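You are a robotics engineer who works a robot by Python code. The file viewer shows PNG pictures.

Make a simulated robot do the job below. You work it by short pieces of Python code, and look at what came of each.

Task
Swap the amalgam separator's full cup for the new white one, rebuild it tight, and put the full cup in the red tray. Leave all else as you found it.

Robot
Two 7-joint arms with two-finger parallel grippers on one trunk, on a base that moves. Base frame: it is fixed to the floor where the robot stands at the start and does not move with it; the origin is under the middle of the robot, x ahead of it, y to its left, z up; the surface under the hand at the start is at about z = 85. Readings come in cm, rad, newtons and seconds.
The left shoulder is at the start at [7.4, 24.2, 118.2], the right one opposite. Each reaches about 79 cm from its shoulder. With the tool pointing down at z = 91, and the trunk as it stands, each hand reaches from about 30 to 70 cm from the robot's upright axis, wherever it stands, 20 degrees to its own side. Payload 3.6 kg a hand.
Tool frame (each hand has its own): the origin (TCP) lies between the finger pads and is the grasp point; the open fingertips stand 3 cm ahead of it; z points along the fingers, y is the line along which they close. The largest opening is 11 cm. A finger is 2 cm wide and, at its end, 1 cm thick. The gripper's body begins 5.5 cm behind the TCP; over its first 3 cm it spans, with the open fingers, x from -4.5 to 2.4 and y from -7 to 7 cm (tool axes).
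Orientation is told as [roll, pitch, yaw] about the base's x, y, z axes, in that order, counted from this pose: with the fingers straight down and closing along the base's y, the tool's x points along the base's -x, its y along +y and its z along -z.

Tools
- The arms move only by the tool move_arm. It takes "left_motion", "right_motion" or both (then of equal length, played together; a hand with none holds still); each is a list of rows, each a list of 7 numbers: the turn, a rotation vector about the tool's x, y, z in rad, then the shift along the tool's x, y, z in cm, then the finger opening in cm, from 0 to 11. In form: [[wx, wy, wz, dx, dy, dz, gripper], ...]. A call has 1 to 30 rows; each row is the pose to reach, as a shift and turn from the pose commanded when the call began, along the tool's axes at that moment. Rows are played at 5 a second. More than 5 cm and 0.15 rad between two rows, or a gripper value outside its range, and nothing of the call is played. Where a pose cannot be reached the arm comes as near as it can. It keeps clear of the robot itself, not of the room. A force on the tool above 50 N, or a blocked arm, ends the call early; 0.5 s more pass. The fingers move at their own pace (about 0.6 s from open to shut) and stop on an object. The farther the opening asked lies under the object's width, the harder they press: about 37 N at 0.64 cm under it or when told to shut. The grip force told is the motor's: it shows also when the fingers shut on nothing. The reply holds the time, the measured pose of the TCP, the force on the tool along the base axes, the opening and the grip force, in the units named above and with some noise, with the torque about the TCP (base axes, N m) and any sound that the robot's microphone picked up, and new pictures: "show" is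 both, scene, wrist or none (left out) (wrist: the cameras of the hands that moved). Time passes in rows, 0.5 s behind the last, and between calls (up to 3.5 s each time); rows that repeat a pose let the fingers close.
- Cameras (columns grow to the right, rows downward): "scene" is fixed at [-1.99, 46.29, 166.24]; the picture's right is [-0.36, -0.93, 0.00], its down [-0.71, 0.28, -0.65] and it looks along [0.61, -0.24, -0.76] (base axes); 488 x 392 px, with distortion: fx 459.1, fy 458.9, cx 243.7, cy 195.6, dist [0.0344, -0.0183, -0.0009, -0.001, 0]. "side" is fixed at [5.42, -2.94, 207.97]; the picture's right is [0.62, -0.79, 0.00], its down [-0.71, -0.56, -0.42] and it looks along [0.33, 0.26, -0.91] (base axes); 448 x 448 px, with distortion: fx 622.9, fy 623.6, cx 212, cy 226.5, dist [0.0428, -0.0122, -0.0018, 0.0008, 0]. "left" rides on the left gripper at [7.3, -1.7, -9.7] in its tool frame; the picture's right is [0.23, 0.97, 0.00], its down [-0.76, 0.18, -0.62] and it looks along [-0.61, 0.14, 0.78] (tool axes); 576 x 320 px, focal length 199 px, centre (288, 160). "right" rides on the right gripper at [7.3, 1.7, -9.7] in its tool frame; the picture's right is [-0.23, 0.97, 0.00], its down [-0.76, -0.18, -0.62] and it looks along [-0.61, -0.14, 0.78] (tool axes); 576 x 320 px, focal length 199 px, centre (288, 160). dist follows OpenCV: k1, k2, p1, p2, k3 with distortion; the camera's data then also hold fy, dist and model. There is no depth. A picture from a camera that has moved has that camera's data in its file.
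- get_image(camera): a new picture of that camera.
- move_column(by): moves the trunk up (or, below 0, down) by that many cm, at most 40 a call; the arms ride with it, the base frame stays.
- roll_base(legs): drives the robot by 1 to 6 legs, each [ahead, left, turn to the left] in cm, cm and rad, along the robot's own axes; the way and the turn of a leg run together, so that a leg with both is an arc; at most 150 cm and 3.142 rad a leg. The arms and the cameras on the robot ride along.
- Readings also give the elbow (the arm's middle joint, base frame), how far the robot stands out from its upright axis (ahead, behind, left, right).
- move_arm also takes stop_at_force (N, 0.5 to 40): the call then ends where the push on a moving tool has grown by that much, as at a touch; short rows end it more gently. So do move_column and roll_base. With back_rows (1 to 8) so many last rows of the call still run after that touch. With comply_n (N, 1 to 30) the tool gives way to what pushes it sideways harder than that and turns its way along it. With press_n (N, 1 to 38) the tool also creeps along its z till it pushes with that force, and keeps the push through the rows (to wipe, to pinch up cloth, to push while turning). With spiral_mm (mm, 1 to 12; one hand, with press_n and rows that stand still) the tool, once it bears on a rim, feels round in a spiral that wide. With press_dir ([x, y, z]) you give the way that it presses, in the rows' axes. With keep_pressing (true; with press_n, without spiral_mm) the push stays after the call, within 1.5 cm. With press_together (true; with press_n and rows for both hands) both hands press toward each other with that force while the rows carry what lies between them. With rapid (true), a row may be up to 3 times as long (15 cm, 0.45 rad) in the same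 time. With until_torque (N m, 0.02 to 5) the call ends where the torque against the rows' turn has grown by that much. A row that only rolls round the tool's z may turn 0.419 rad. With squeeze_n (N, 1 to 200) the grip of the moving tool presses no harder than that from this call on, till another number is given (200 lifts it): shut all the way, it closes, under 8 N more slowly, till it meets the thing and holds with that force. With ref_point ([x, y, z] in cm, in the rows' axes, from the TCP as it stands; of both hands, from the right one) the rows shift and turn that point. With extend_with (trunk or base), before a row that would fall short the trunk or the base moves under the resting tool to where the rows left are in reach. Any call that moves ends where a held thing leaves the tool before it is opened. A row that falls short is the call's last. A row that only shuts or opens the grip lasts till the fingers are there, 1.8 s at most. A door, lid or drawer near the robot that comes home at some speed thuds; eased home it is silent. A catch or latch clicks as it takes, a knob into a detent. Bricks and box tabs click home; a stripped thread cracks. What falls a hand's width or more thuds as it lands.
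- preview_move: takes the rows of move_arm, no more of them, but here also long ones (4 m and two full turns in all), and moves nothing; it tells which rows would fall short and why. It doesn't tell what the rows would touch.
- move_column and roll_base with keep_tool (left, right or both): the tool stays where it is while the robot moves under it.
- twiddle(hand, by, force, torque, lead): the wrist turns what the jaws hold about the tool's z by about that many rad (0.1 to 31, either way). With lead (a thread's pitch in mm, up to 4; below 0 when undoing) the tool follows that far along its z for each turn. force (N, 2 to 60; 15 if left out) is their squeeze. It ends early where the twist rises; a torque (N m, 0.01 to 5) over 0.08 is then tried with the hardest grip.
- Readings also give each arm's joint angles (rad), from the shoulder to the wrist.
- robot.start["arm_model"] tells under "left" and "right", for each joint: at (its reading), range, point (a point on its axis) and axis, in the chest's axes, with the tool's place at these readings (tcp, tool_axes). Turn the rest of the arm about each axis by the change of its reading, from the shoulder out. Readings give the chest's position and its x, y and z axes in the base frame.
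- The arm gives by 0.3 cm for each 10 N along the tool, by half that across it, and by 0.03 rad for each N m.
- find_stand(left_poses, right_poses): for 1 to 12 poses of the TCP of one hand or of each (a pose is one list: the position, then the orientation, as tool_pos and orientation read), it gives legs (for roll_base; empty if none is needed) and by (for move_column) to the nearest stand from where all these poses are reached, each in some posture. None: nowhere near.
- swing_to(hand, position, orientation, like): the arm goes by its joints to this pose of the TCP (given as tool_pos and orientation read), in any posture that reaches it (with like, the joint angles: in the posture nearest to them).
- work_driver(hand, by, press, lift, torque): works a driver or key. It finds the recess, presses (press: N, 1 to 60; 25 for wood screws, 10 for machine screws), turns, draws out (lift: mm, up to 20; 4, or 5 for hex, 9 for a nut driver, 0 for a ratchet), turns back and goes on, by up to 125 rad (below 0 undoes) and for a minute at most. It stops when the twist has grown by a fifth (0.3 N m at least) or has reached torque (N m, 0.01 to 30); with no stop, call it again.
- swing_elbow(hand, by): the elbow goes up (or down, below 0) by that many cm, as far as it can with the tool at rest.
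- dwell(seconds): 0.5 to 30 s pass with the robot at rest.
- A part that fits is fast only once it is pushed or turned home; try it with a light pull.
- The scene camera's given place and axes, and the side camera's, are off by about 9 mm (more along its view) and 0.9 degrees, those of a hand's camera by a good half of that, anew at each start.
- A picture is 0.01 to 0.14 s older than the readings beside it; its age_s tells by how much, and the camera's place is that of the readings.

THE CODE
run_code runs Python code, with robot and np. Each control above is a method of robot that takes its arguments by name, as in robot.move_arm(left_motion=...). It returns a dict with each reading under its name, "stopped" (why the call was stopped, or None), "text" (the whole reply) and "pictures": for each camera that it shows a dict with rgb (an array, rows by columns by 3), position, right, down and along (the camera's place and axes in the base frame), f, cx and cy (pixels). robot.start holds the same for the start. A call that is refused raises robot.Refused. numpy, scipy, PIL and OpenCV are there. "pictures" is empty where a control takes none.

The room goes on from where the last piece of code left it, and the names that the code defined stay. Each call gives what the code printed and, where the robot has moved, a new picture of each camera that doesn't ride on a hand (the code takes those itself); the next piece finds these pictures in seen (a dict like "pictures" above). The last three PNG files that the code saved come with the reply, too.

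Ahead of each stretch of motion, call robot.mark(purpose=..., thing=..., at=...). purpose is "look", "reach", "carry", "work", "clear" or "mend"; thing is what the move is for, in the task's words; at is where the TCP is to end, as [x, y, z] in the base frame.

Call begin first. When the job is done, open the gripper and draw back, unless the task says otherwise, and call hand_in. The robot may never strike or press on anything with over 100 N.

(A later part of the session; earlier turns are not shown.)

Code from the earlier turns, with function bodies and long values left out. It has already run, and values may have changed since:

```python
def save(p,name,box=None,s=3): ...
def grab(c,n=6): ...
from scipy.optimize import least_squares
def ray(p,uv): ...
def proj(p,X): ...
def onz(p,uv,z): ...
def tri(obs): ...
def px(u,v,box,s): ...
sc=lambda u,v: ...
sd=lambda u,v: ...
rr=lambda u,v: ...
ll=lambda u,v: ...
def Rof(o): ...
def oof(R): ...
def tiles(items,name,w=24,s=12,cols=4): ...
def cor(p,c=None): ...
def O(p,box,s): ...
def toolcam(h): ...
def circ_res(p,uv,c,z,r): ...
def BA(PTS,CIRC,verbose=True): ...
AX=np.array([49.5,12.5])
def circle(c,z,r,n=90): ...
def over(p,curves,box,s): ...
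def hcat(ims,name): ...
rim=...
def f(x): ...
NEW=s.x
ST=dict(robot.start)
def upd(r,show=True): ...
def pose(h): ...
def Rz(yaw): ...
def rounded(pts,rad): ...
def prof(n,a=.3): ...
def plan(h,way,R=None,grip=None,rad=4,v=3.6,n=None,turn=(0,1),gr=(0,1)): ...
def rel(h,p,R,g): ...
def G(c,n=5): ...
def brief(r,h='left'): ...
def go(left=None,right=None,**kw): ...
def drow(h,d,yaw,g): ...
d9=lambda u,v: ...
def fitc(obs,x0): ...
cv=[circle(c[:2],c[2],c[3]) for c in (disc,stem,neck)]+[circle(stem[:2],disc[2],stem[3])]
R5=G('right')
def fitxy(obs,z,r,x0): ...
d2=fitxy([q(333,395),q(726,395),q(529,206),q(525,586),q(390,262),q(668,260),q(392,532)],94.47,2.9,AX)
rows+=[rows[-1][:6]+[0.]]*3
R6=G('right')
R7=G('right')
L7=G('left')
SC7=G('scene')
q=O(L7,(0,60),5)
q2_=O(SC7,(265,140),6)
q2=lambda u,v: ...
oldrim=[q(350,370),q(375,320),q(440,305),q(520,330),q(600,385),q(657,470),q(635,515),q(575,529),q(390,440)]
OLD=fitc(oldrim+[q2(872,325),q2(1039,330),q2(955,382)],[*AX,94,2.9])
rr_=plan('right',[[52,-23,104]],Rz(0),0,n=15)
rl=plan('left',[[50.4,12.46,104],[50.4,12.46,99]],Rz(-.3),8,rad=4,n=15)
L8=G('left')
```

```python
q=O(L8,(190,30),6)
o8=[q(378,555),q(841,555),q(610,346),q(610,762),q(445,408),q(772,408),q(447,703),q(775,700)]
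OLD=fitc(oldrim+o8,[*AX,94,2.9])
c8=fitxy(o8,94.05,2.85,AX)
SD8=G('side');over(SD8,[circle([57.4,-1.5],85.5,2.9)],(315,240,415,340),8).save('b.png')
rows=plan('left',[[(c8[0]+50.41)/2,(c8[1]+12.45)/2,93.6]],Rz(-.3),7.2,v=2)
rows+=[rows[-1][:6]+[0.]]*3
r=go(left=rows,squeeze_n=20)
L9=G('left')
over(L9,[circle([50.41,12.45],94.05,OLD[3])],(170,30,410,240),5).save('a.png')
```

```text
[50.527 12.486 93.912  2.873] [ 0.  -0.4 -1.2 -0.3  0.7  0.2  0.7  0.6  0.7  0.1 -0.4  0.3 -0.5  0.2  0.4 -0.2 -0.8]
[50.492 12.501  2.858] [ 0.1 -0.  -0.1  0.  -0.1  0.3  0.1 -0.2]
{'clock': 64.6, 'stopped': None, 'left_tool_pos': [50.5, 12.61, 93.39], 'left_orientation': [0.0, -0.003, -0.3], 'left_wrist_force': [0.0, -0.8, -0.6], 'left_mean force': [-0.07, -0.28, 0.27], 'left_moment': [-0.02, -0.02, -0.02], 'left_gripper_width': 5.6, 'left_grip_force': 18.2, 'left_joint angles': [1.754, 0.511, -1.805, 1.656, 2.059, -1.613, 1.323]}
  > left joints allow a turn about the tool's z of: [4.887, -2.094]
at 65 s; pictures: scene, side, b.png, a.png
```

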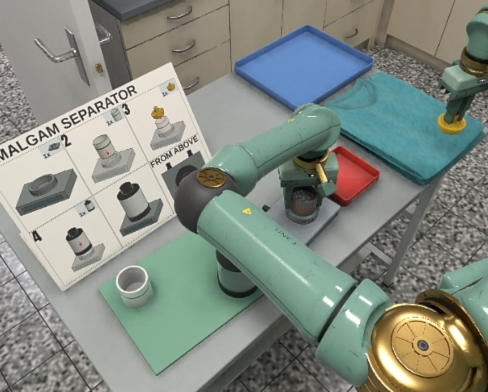

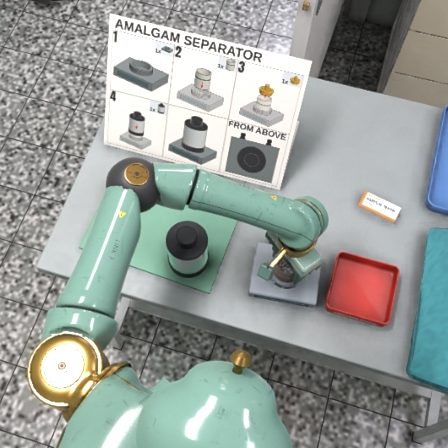

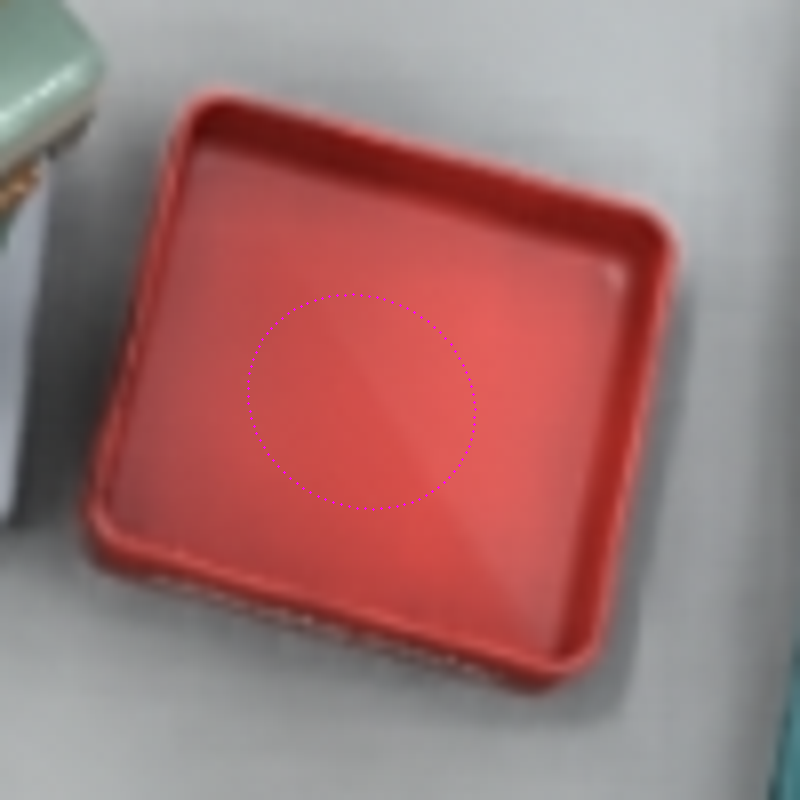

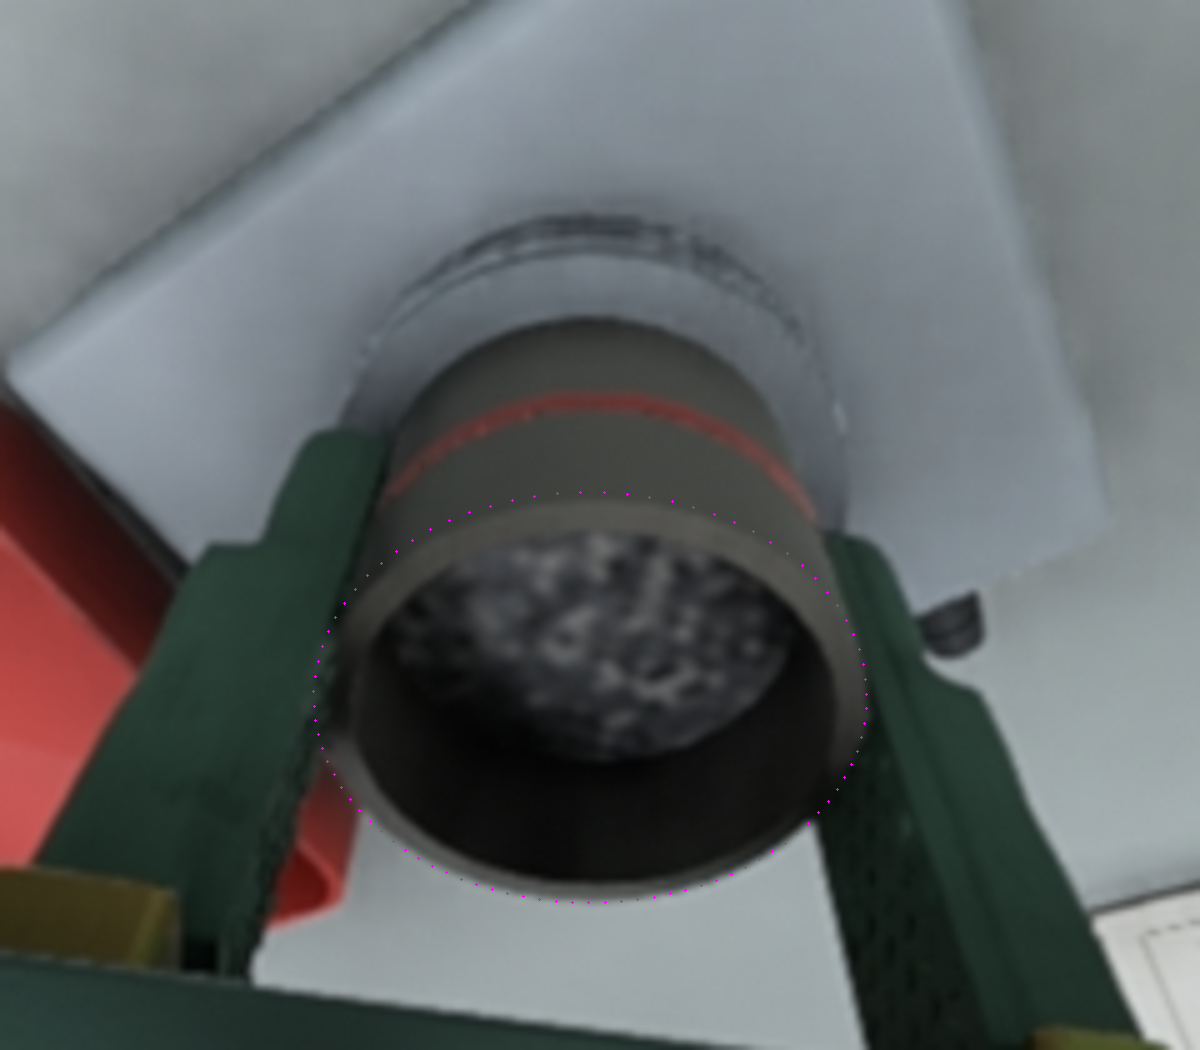

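```python
CUPG=np.array(ST['left_tool_pos'])
robot.mark(purpose='carry',thing="full cup",at=[57.2,-1.4,90.9])
r=go(left=[drow('left',[0,0,z],0,0) for z in (.3,.8,1.3,1.8,2.3)],stop_at_force=18)
if r['stopped'] is None and r['left_wrist_force'][2]>-5:
    rows=plan('left',[[50.5,12.55,98.5],[57.2,-1.4,98],[57.2,-1.4,91.8]],Rz(-.3),0,rad=[2.5,4],v=2.6)
    print(len(rows),robot.preview_move(left_motion=rows)['text'])
    r=go(left=rows)
L10=G('left');R10=G('right');SD10=G('side');SC10=G('scene')
over(L10,[],(100,0,576,240),3).save('a.png')
over(R10,[],(380,60,576,220),5).save('b.png')
hcat([over(SC10,[],(265,160,345,255),8),over(SD10,[],(245,225,330,310),9)],'c.png')
```

```text
{'clock': 66.1, 'stopped': None, 'left_tool_pos': [50.31, 12.63, 95.88], 'left_orientation': [0.0, -0.003, -0.298], 'left_wrist_force': [0.4, -0.1, -2.2], 'left_moment': [-0.02, 0.03, 0.01], 'left_gripper_width': 5.6, 'left_grip_force': 18.6, 'left_joint angles': [1.805, 0.517, -1.796, 1.676, 2.121, -1.651, 1.342]}
  > left joints allow a turn about the tool's z of: [4.887, -2.094]
13 every row is in reach
{'clock': 69.3, 'stopped': None, 'left_tool_pos': [57.34, -1.6, 91.72], 'left_orientation': [0.0, -0.001, -0.298], 'left_wrist_force': [0.7, 0.1, -2.2], 'left_moment': [0.05, 0.02, 0.0], 'left_gripper_width': 5.6, 'left_grip_force': 18.3, 'left_joint angles': [1.655, -0.051, -1.754, 0.897, 2.131, -1.662, 1.15]}
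  > left joints allow a turn about the tool's z of: [4.189, -2.094]
at 69 s; pictures: scene, side, a.png, b.png, c.png
```

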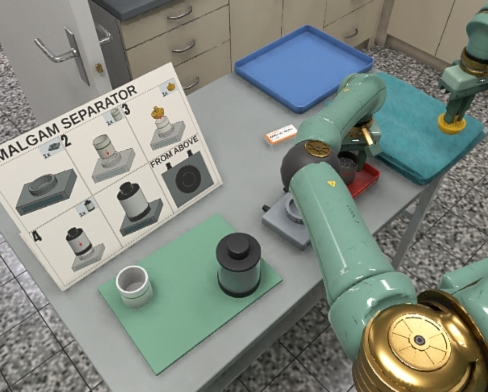

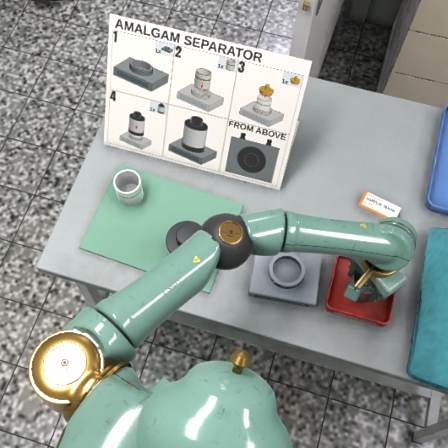

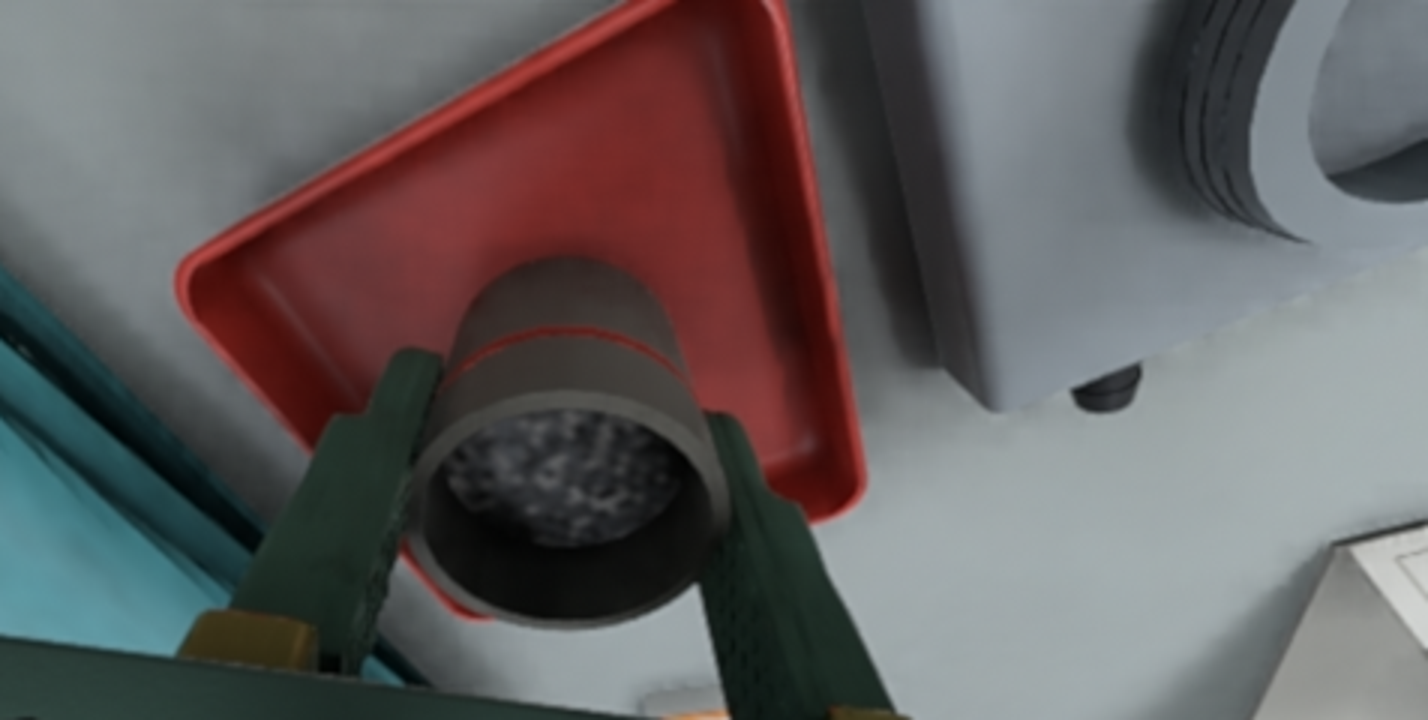

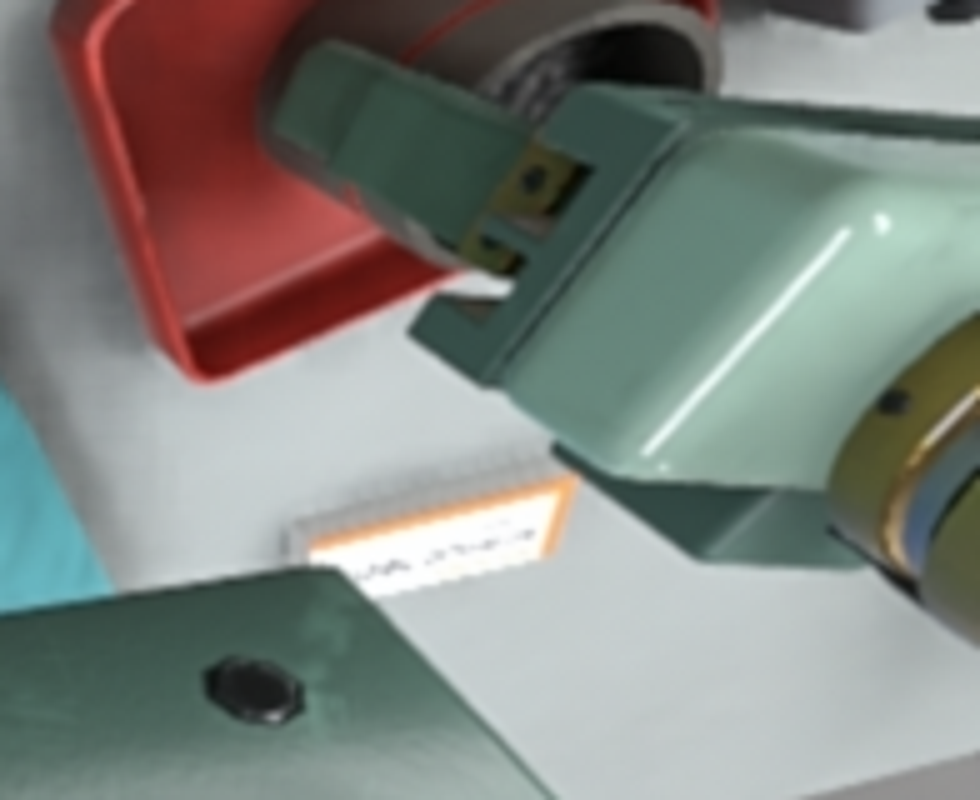

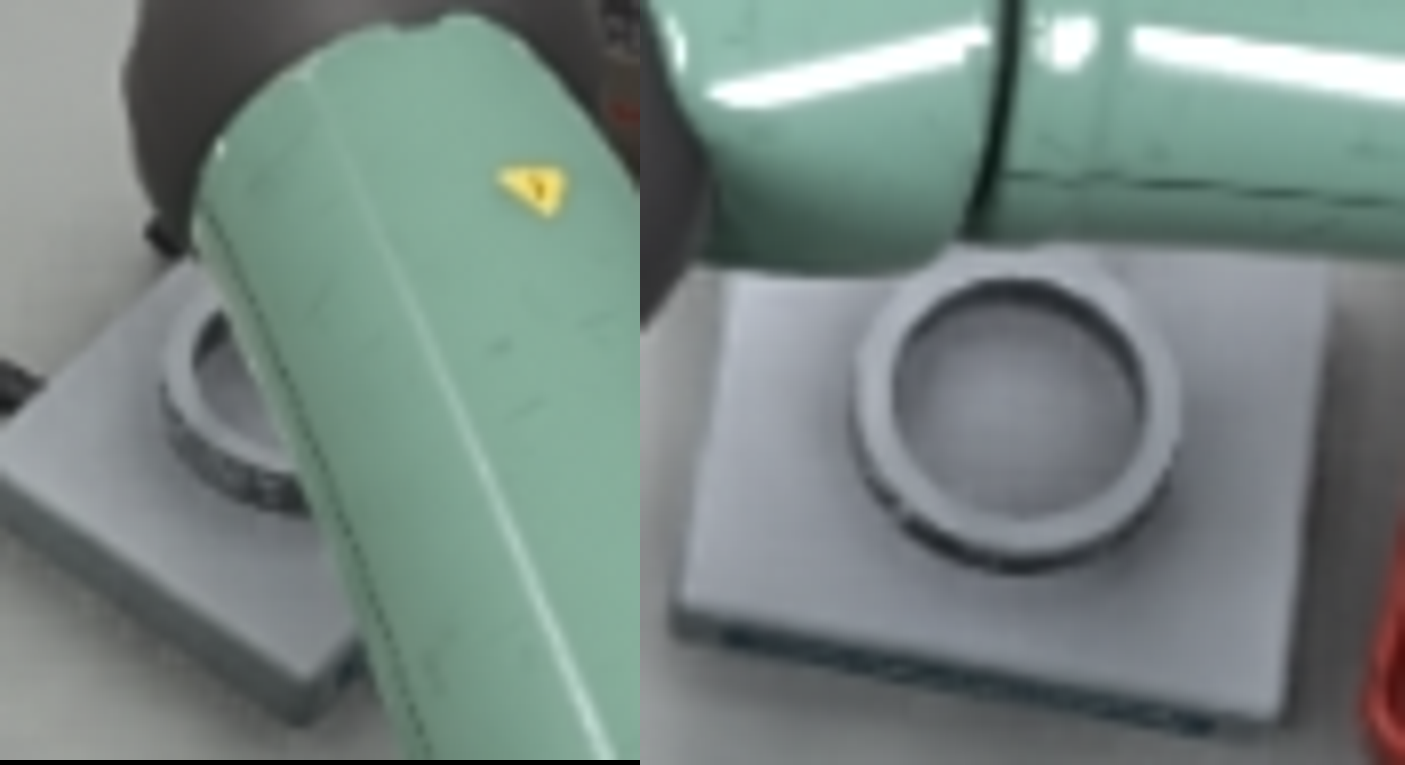

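```python
r=go(left=[drow('left',[0,0,-d],0,0) for d in np.arange(.2,1.81,.2)],stop_at_force=4)
d10_=O(SD10,(245,225),9);d10=lambda u,v:d10_(u-640,v);q=O(L10,(100,0),3)
sock=fitc([d10(892,395),d10(1147,405),d10(1020,278),d10(1018,522),q(1309,120),q(1322,50),q(1345,8),q(1330,180),q(1400,204)],[*AX,89.5,2.9])
hcat([over(SC10,[],(105,255,165,315),12),over(SD10,[],(100,160,160,220),12)],'a.png')
```

```text
{'clock': 71.1, 'stopped': "stopped in row 7 (left hand): the force on the tool changed by as much as was asked; the commanded pose now lies on the row's line, as far along as the tool got", 'left_tool_pos': [57.28, -1.56, 90.91], 'left_orientation': [0.0, -0.003, -0.298], 'left_wrist_force': [0.4, -0.9, -1.3], 'left_moment': [0.0, -0.01, -0.02], 'left_gripper_width': 5.6, 'left_grip_force': 17.9, 'left_joint angles': [1.637, -0.051, -1.756, 0.89, 2.112, -1.644, 1.14]}
  > left joints allow a turn about the tool's z of: [4.189, -2.094]
  > stopped in row 7 (left hand): the force on the tool changed by as much as was asked; the commanded pose now lies on the row's line, as far along as the tool got
[50.674 12.536 89.532  2.997] [-0.   1.1  1.5 -1.  -0.  -0.6  0.8 -0.1 -0.4]
at 71 s; pictures: scene, side, a.png
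```

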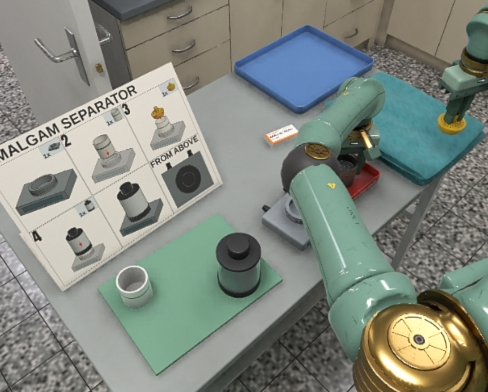

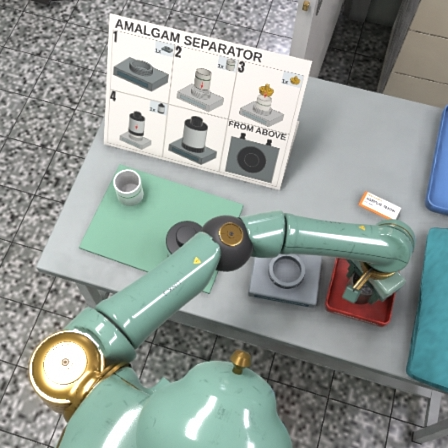

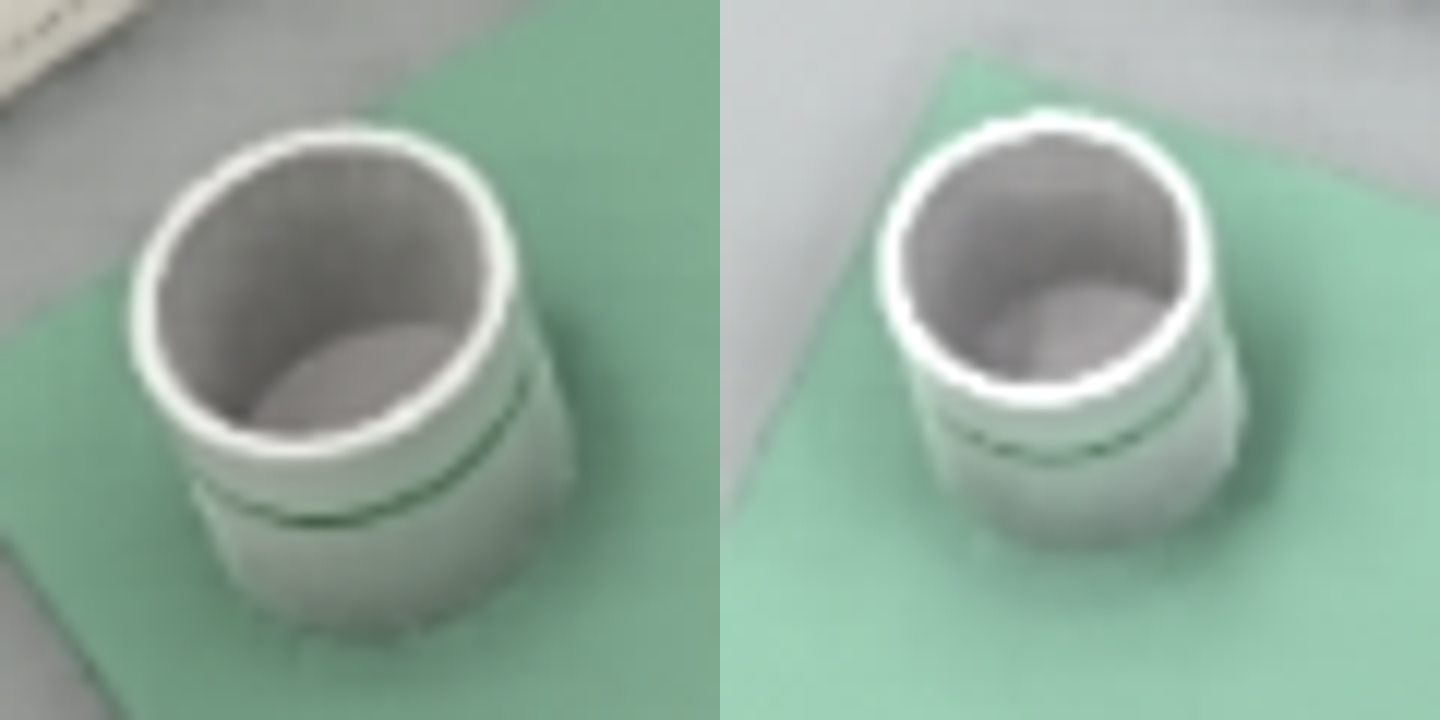

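```python
s_=O(SC10,(105,255),12);d_=O(SD10,(100,160),12);dd=lambda u,v:d_(u-720,v)
rimN=rim[:-2]+[s_(131,315),s_(516,268),s_(345,123),s_(295,459),s_(200,180),s_(450,400),s_(470,172),s_(172,412),dd(878,265),dd(1214,252),dd(1055,108),dd(1035,409)]
NEW=fitc(rimN,NEW)
robot.mark(purpose='clear',thing="full cup",at=[57.3,-1.55,96])
r=go(left=[drow('left',[0,0,-.08],0,0),drow('left',[0,0,-.08],0,8)])
robot.mark(purpose='reach',thing="new white cup",at=[float(NEW[0]),float(NEW[1]),91.1])
rows=plan('left',[[57.3,-1.55,101.5],[NEW[0],NEW[1],102.5],[NEW[0],NEW[1],96.5]],Rz(-.3),8,rad=[5.5,5],v=4.4)
print(len(rows),robot.preview_move(left_motion=rows)['text'])
r=go(left=rows)
L11=G('left');R11=G('right')
over(L11,[circle(NEW[:2],NEW[2],NEW[3])],(190,30,390,190),6).save('a.png')
over(R11,[],(380,0,576,160),5).save('b.png')
```

```text
[44.965 50.462 91.689  2.916] [ 0.1  0.6  0.3 -0.1 -0.2 -0.3 -0.1  0.5  0.5  0.1 -0.   0.  -0.1 -0.1 -0.5  0.3 -0.4  0.   0.2  0.3 -0.3 -0.2 -0.5 -0.4]
{'clock': 71.8, 'stopped': None, 'left_tool_pos': [57.28, -1.56, 90.83], 'left_orientation': [0.0, -0.003, -0.298], 'left_wrist_force': [-0.4, -0.1, -0.2], 'left_moment': [-0.02, 0.01, 0.03], 'left_gripper_width': 7.99, 'left_grip_force': 0.1, 'left_joint angles': [1.635, -0.051, -1.758, 0.892, 2.11, -1.644, 1.14]}
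  > left joints allow a turn about the tool's z of: [4.189, -2.094]
22 every row is in reach
{'clock': 76.5, 'stopped': None, 'left_tool_pos': [45.06, 50.57, 96.56], 'left_orientation': [-0.003, 0.0, -0.309], 'left_wrist_force': [0.0, 0.2, 0.1], 'left_moment': [0.0, 0.02, 0.0], 'left_gripper_width': 7.99, 'left_grip_force': 0.1, 'left_joint angles': [1.698, 1.368, -1.635, 1.592, 2.126, -1.792, 0.475]}
  > left joints allow a turn about the tool's z of: [3.491, -2.443]
at 77 s; pictures: scene, side, a.png, b.png
```

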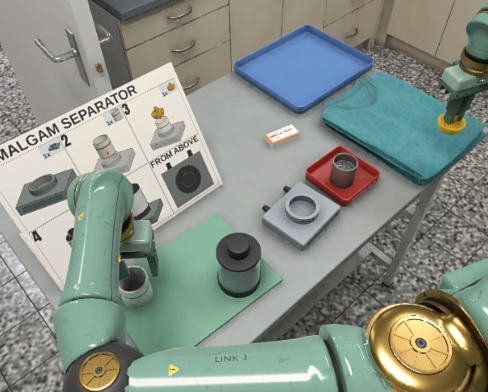

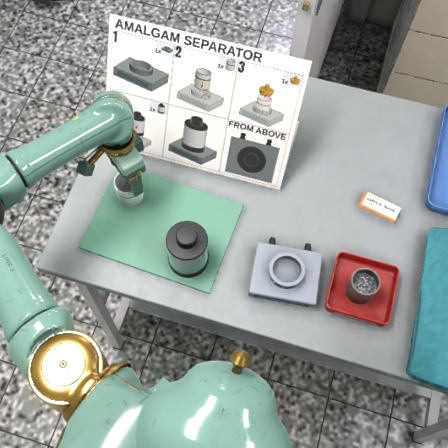

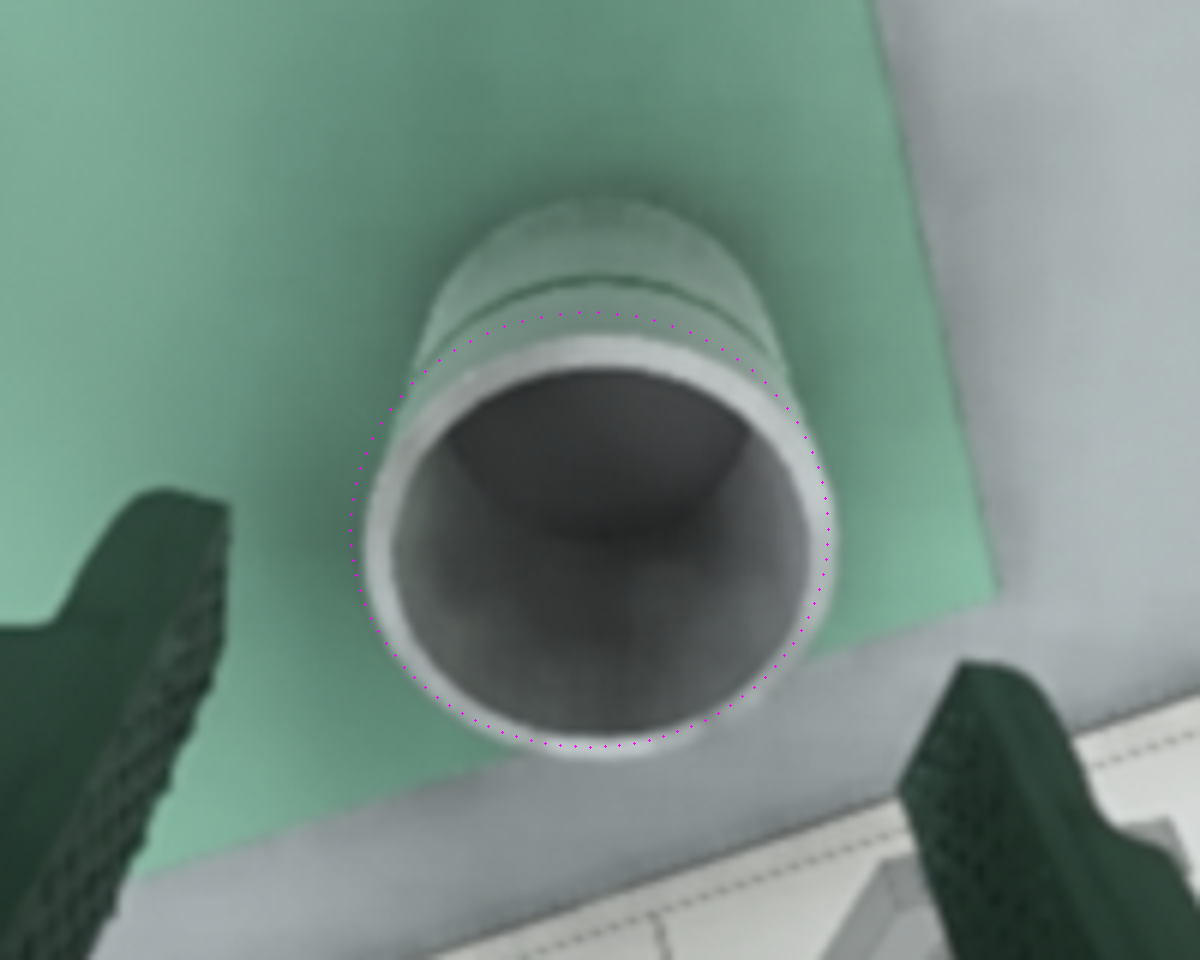

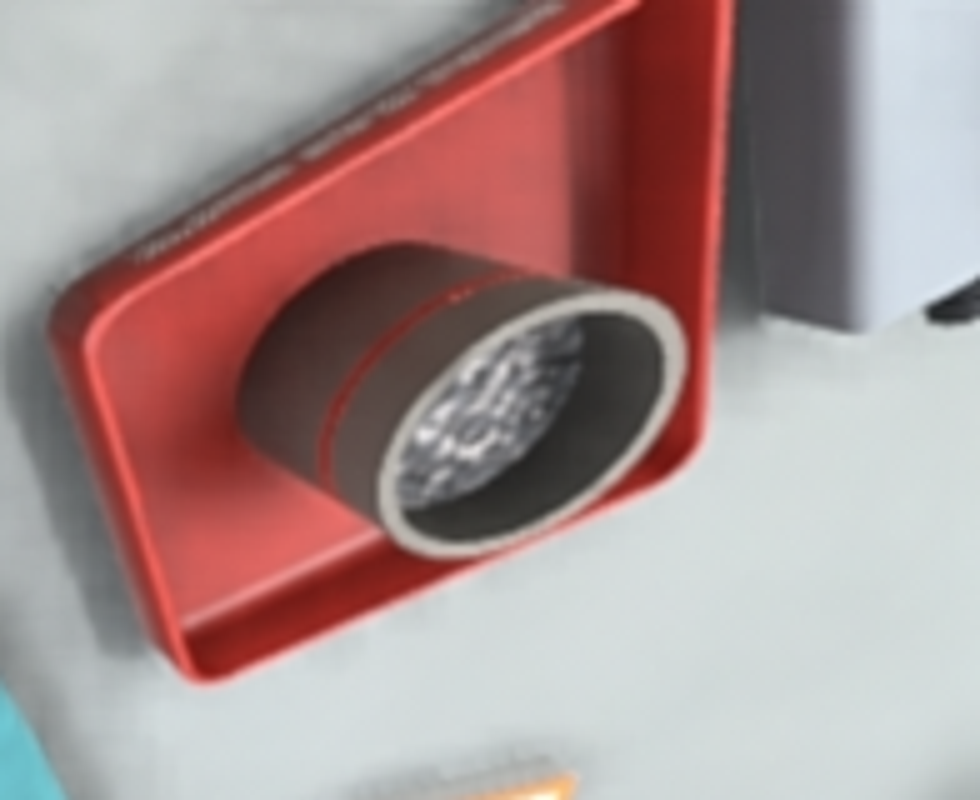

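```python
q=O(L11,(190,30),6)
o11=[q(362,550),q(840,550),q(601,334),q(601,759),q(432,397),q(770,397),q(432,697),q(770,697)]
c11=fitxy(o11,91.69,2.86,NEW)
rows=plan('left',[[c11[0]-.03,c11[1],91.1]],Rz(-.3),7.2,v=2)
rows+=[rows[-1][:6]+[0.]]*3
r=go(left=rows,squeeze_n=20)
L12=G('left')
hcat([over(L9,[],(190,50,390,230),4),over(L12,[],(190,50,390,230),4)],'a.png')
```

```text
[45.2   50.584  2.927] [-0.3 -0.3  0.2  0.3 -0.   0.1  0.1 -0.1]
{'clock': 79.2, 'stopped': None, 'left_tool_pos': [45.22, 50.49, 91.08], 'left_orientation': [0.003, 0.003, -0.296], 'left_wrist_force': [-1.3, 0.2, 1.7], 'left_mean force': [-0.47, 0.13, 1.5], 'left_moment': [0.01, -0.02, 0.01], 'left_gripper_width': 5.72, 'left_grip_force': 18.4, 'left_joint angles': [1.641, 1.335, -1.74, 1.557, 2.021, -1.585, 0.401]}
  > left joints allow a turn about the tool's z of: [3.316, -2.618]
at 79 s; pictures: scene, side, a.png
```

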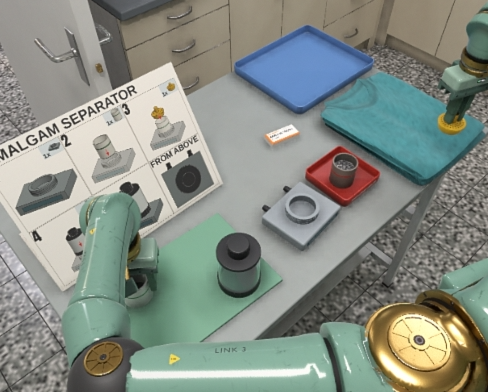

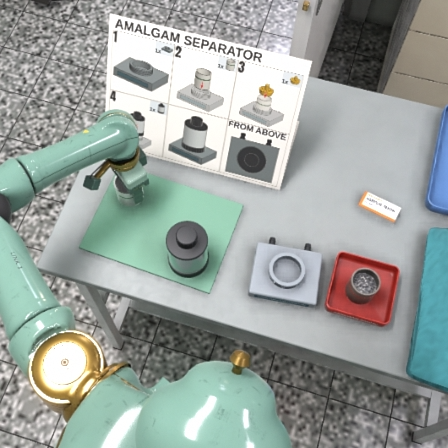

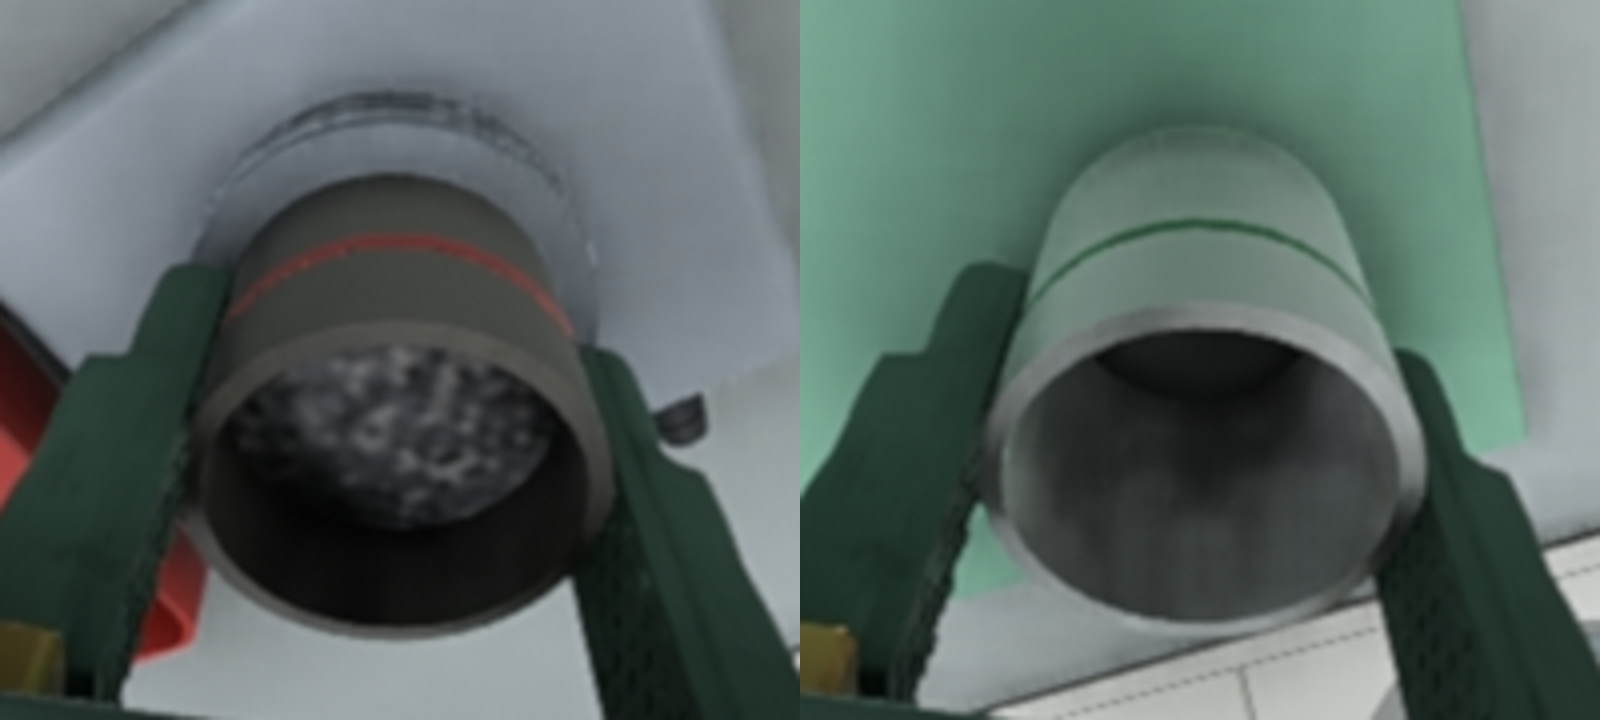

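```python
robot.mark(purpose='carry',thing="new white cup",at=[50.58,12.5,93.5])
rows=plan('left',[[45.2,50.5,97],[52,35,99],[50.58,12.5,99],[50.58,12.5,95.9]],Rz(-.3),0,rad=[4,8,3],v=3.8)
print(len(rows),robot.preview_move(left_motion=rows)['text'])
r=go(left=rows)
L13=G('left');R13=G('right');SC13=G('scene');SD13=G('side')
hcat([over(L9,[],(160,30,410,230),3.2),over(L13,[],(160,30,410,230),3.2)],'a.png')
over(L13,[circle([50.45,12.5],89.53,3.64),circle([50.45,12.5],89.53,2.88)],(170,30,410,230),6).save('b.png')
hcat([over(SC13,[],(265,160,345,255),8),over(SD13,[],(245,225,330,310),9)],'c.png')
```

```text
18 every row is in reach
{'clock': 83.0, 'stopped': None, 'left_tool_pos': [50.58, 12.54, 95.89], 'left_orientation': [-0.002, -0.004, -0.301], 'left_wrist_force': [-0.4, 0.8, 0.4], 'left_moment': [0.03, -0.01, 0.0], 'left_gripper_width': 5.72, 'left_grip_force': 18.2, 'left_joint angles': [1.775, 0.517, -1.758, 1.653, 2.119, -1.686, 1.339]}
  > left joints allow a turn about the tool's z of: [4.887, -2.094]
at 83 s; pictures: scene, side, a.png, b.png, c.png
```

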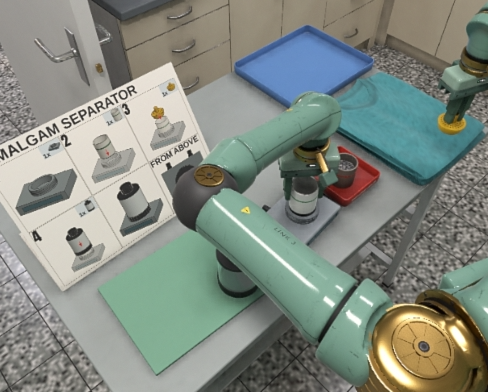

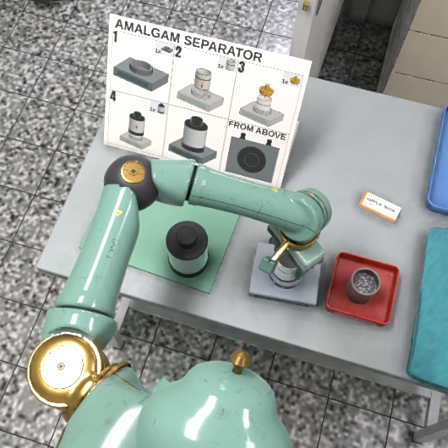

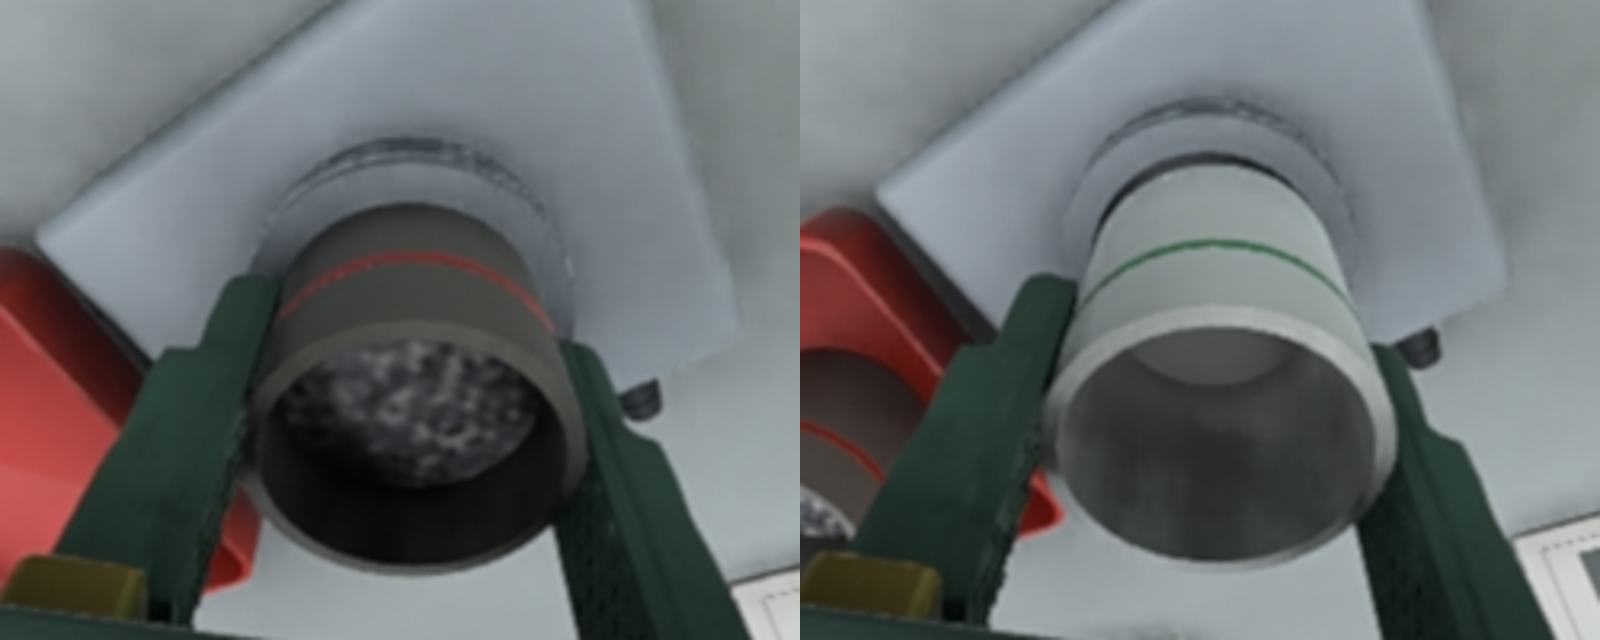

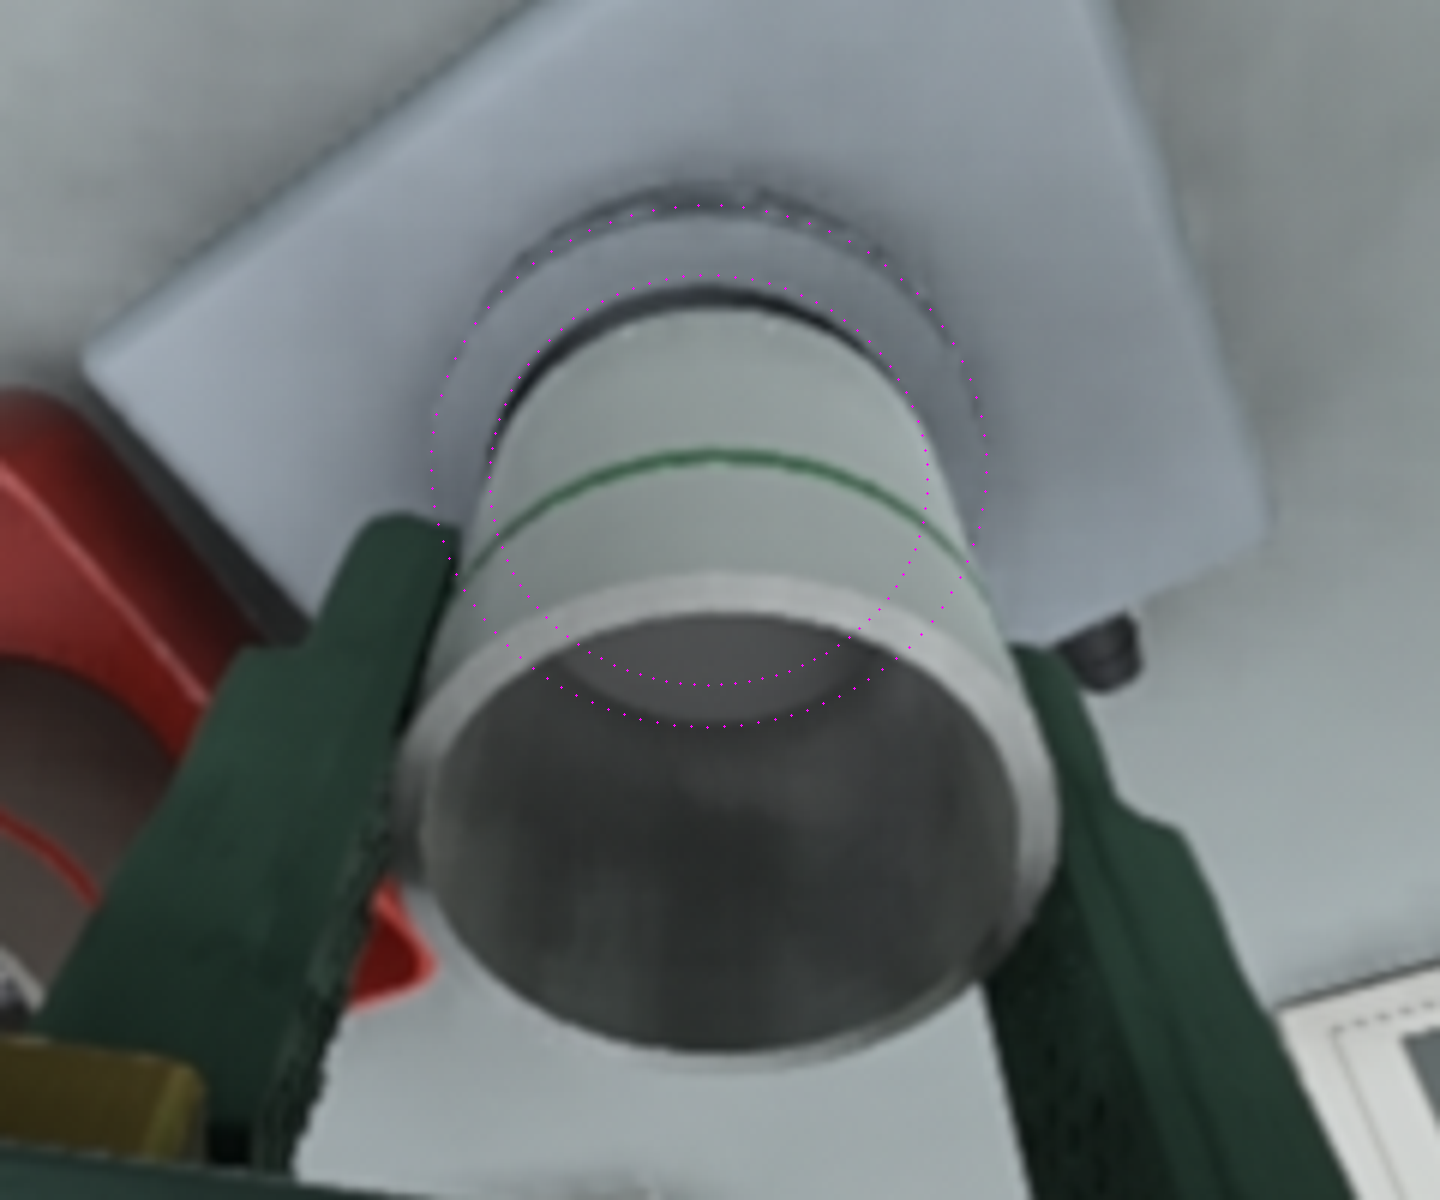

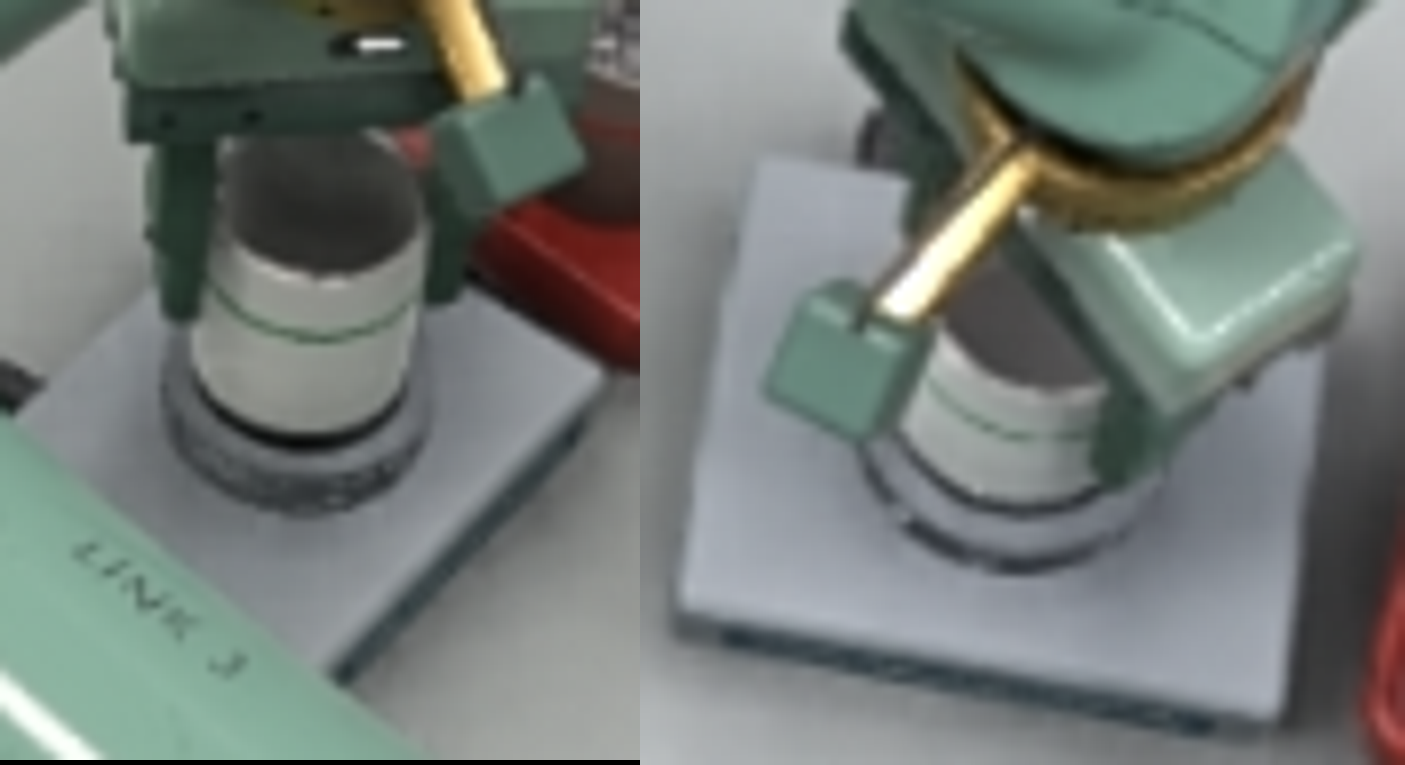

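```python
q=O(L13,(170,30),6)
def fit2(obs,z,r,x0=AX):
    s=least_squares(lambda x:[circ_res(cor(p),uv,x[:2],z,r) for p,uv in obs],[x0[0],x0[1]]);print(s.x,s.fun.round(1));return s.x
so=fit2([q(491,440),q(515,385),q(560,335),q(630,296),q(705,284),q(780,296),q(840,328)],89.53,2.87)
def fitz(obs,r,x0):
    s=least_squares(lambda x:[circ_res(cor(p),uv,x[:2],x[2],r) for p,uv in obs],x0);print(s.x,s.fun.round(1));return s.x
cr=fitz([q(720,571),q(1059,830),q(725,1073),q(500,646),q(940,645),q(410,745),q(930,1020)],2.86,[*AX,96.4])
cb=fit2([q(505,430),q(545,375),q(620,325),q(715,306),q(800,322),q(870,362),q(915,415)],cr[2]-6.05,2.86)
print(so-cb,so-cr[:2])
```

```text
[50.526 12.432] [-0.2 -0.   0.1  0.1  0.1 -0.1 -0.1]
[50.625 12.635 96.484] [-1.  -0.6  0.3  0.4  1.2 -0.1 -0. ]
[50.508 12.563] [-0.2 -0.   0.1  0.   0.1 -0.1 -0.2]
[ 0.017 -0.131] [-0.1   -0.203]
at 83 s; pictures: none, as the robot has not moved
```

```python
r=go(left=[drow('left',[-.02,-.12,-d],0,0) for d in np.arange(.25,3.1,.25)],stop_at_force=9)
L14=G('left');SC14=G('scene');SD14=G('side')
hcat([over(L9,[],(160,30,410,230),3.2),over(L14,[],(160,30,410,230),3.2)],'a.png')
hcat([over(SC14,[],(265,160,345,255),8),over(SD14,[],(245,225,330,310),9)],'c.png')
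```

```text
{'clock': 86.2, 'stopped': "stopped in row 12 (left hand): the force on the tool changed by as much as was asked; the commanded pose now lies on the row's line, as far along as the tool got", 'left_tool_pos': [50.7, 12.33, 93.36], 'left_orientation': [0.0, -0.004, -0.303], 'left_wrist_force': [0.6, -1.0, 2.0], 'left_moment': [0.05, 0.03, 0.01], 'left_gripper_width': 5.72, 'left_grip_force': 17.9, 'left_joint angles': [1.721, 0.506, -1.765, 1.637, 2.054, -1.648, 1.325]}
  > left joints allow a turn about the tool's z of: [4.887, -2.094]
  > stopped in row 12 (left hand): the force on the tool changed by as much as was asked; the commanded pose now lies on the row's line, as far along as the tool got
at 86 s; pictures: scene, side, a.png, c.png
```

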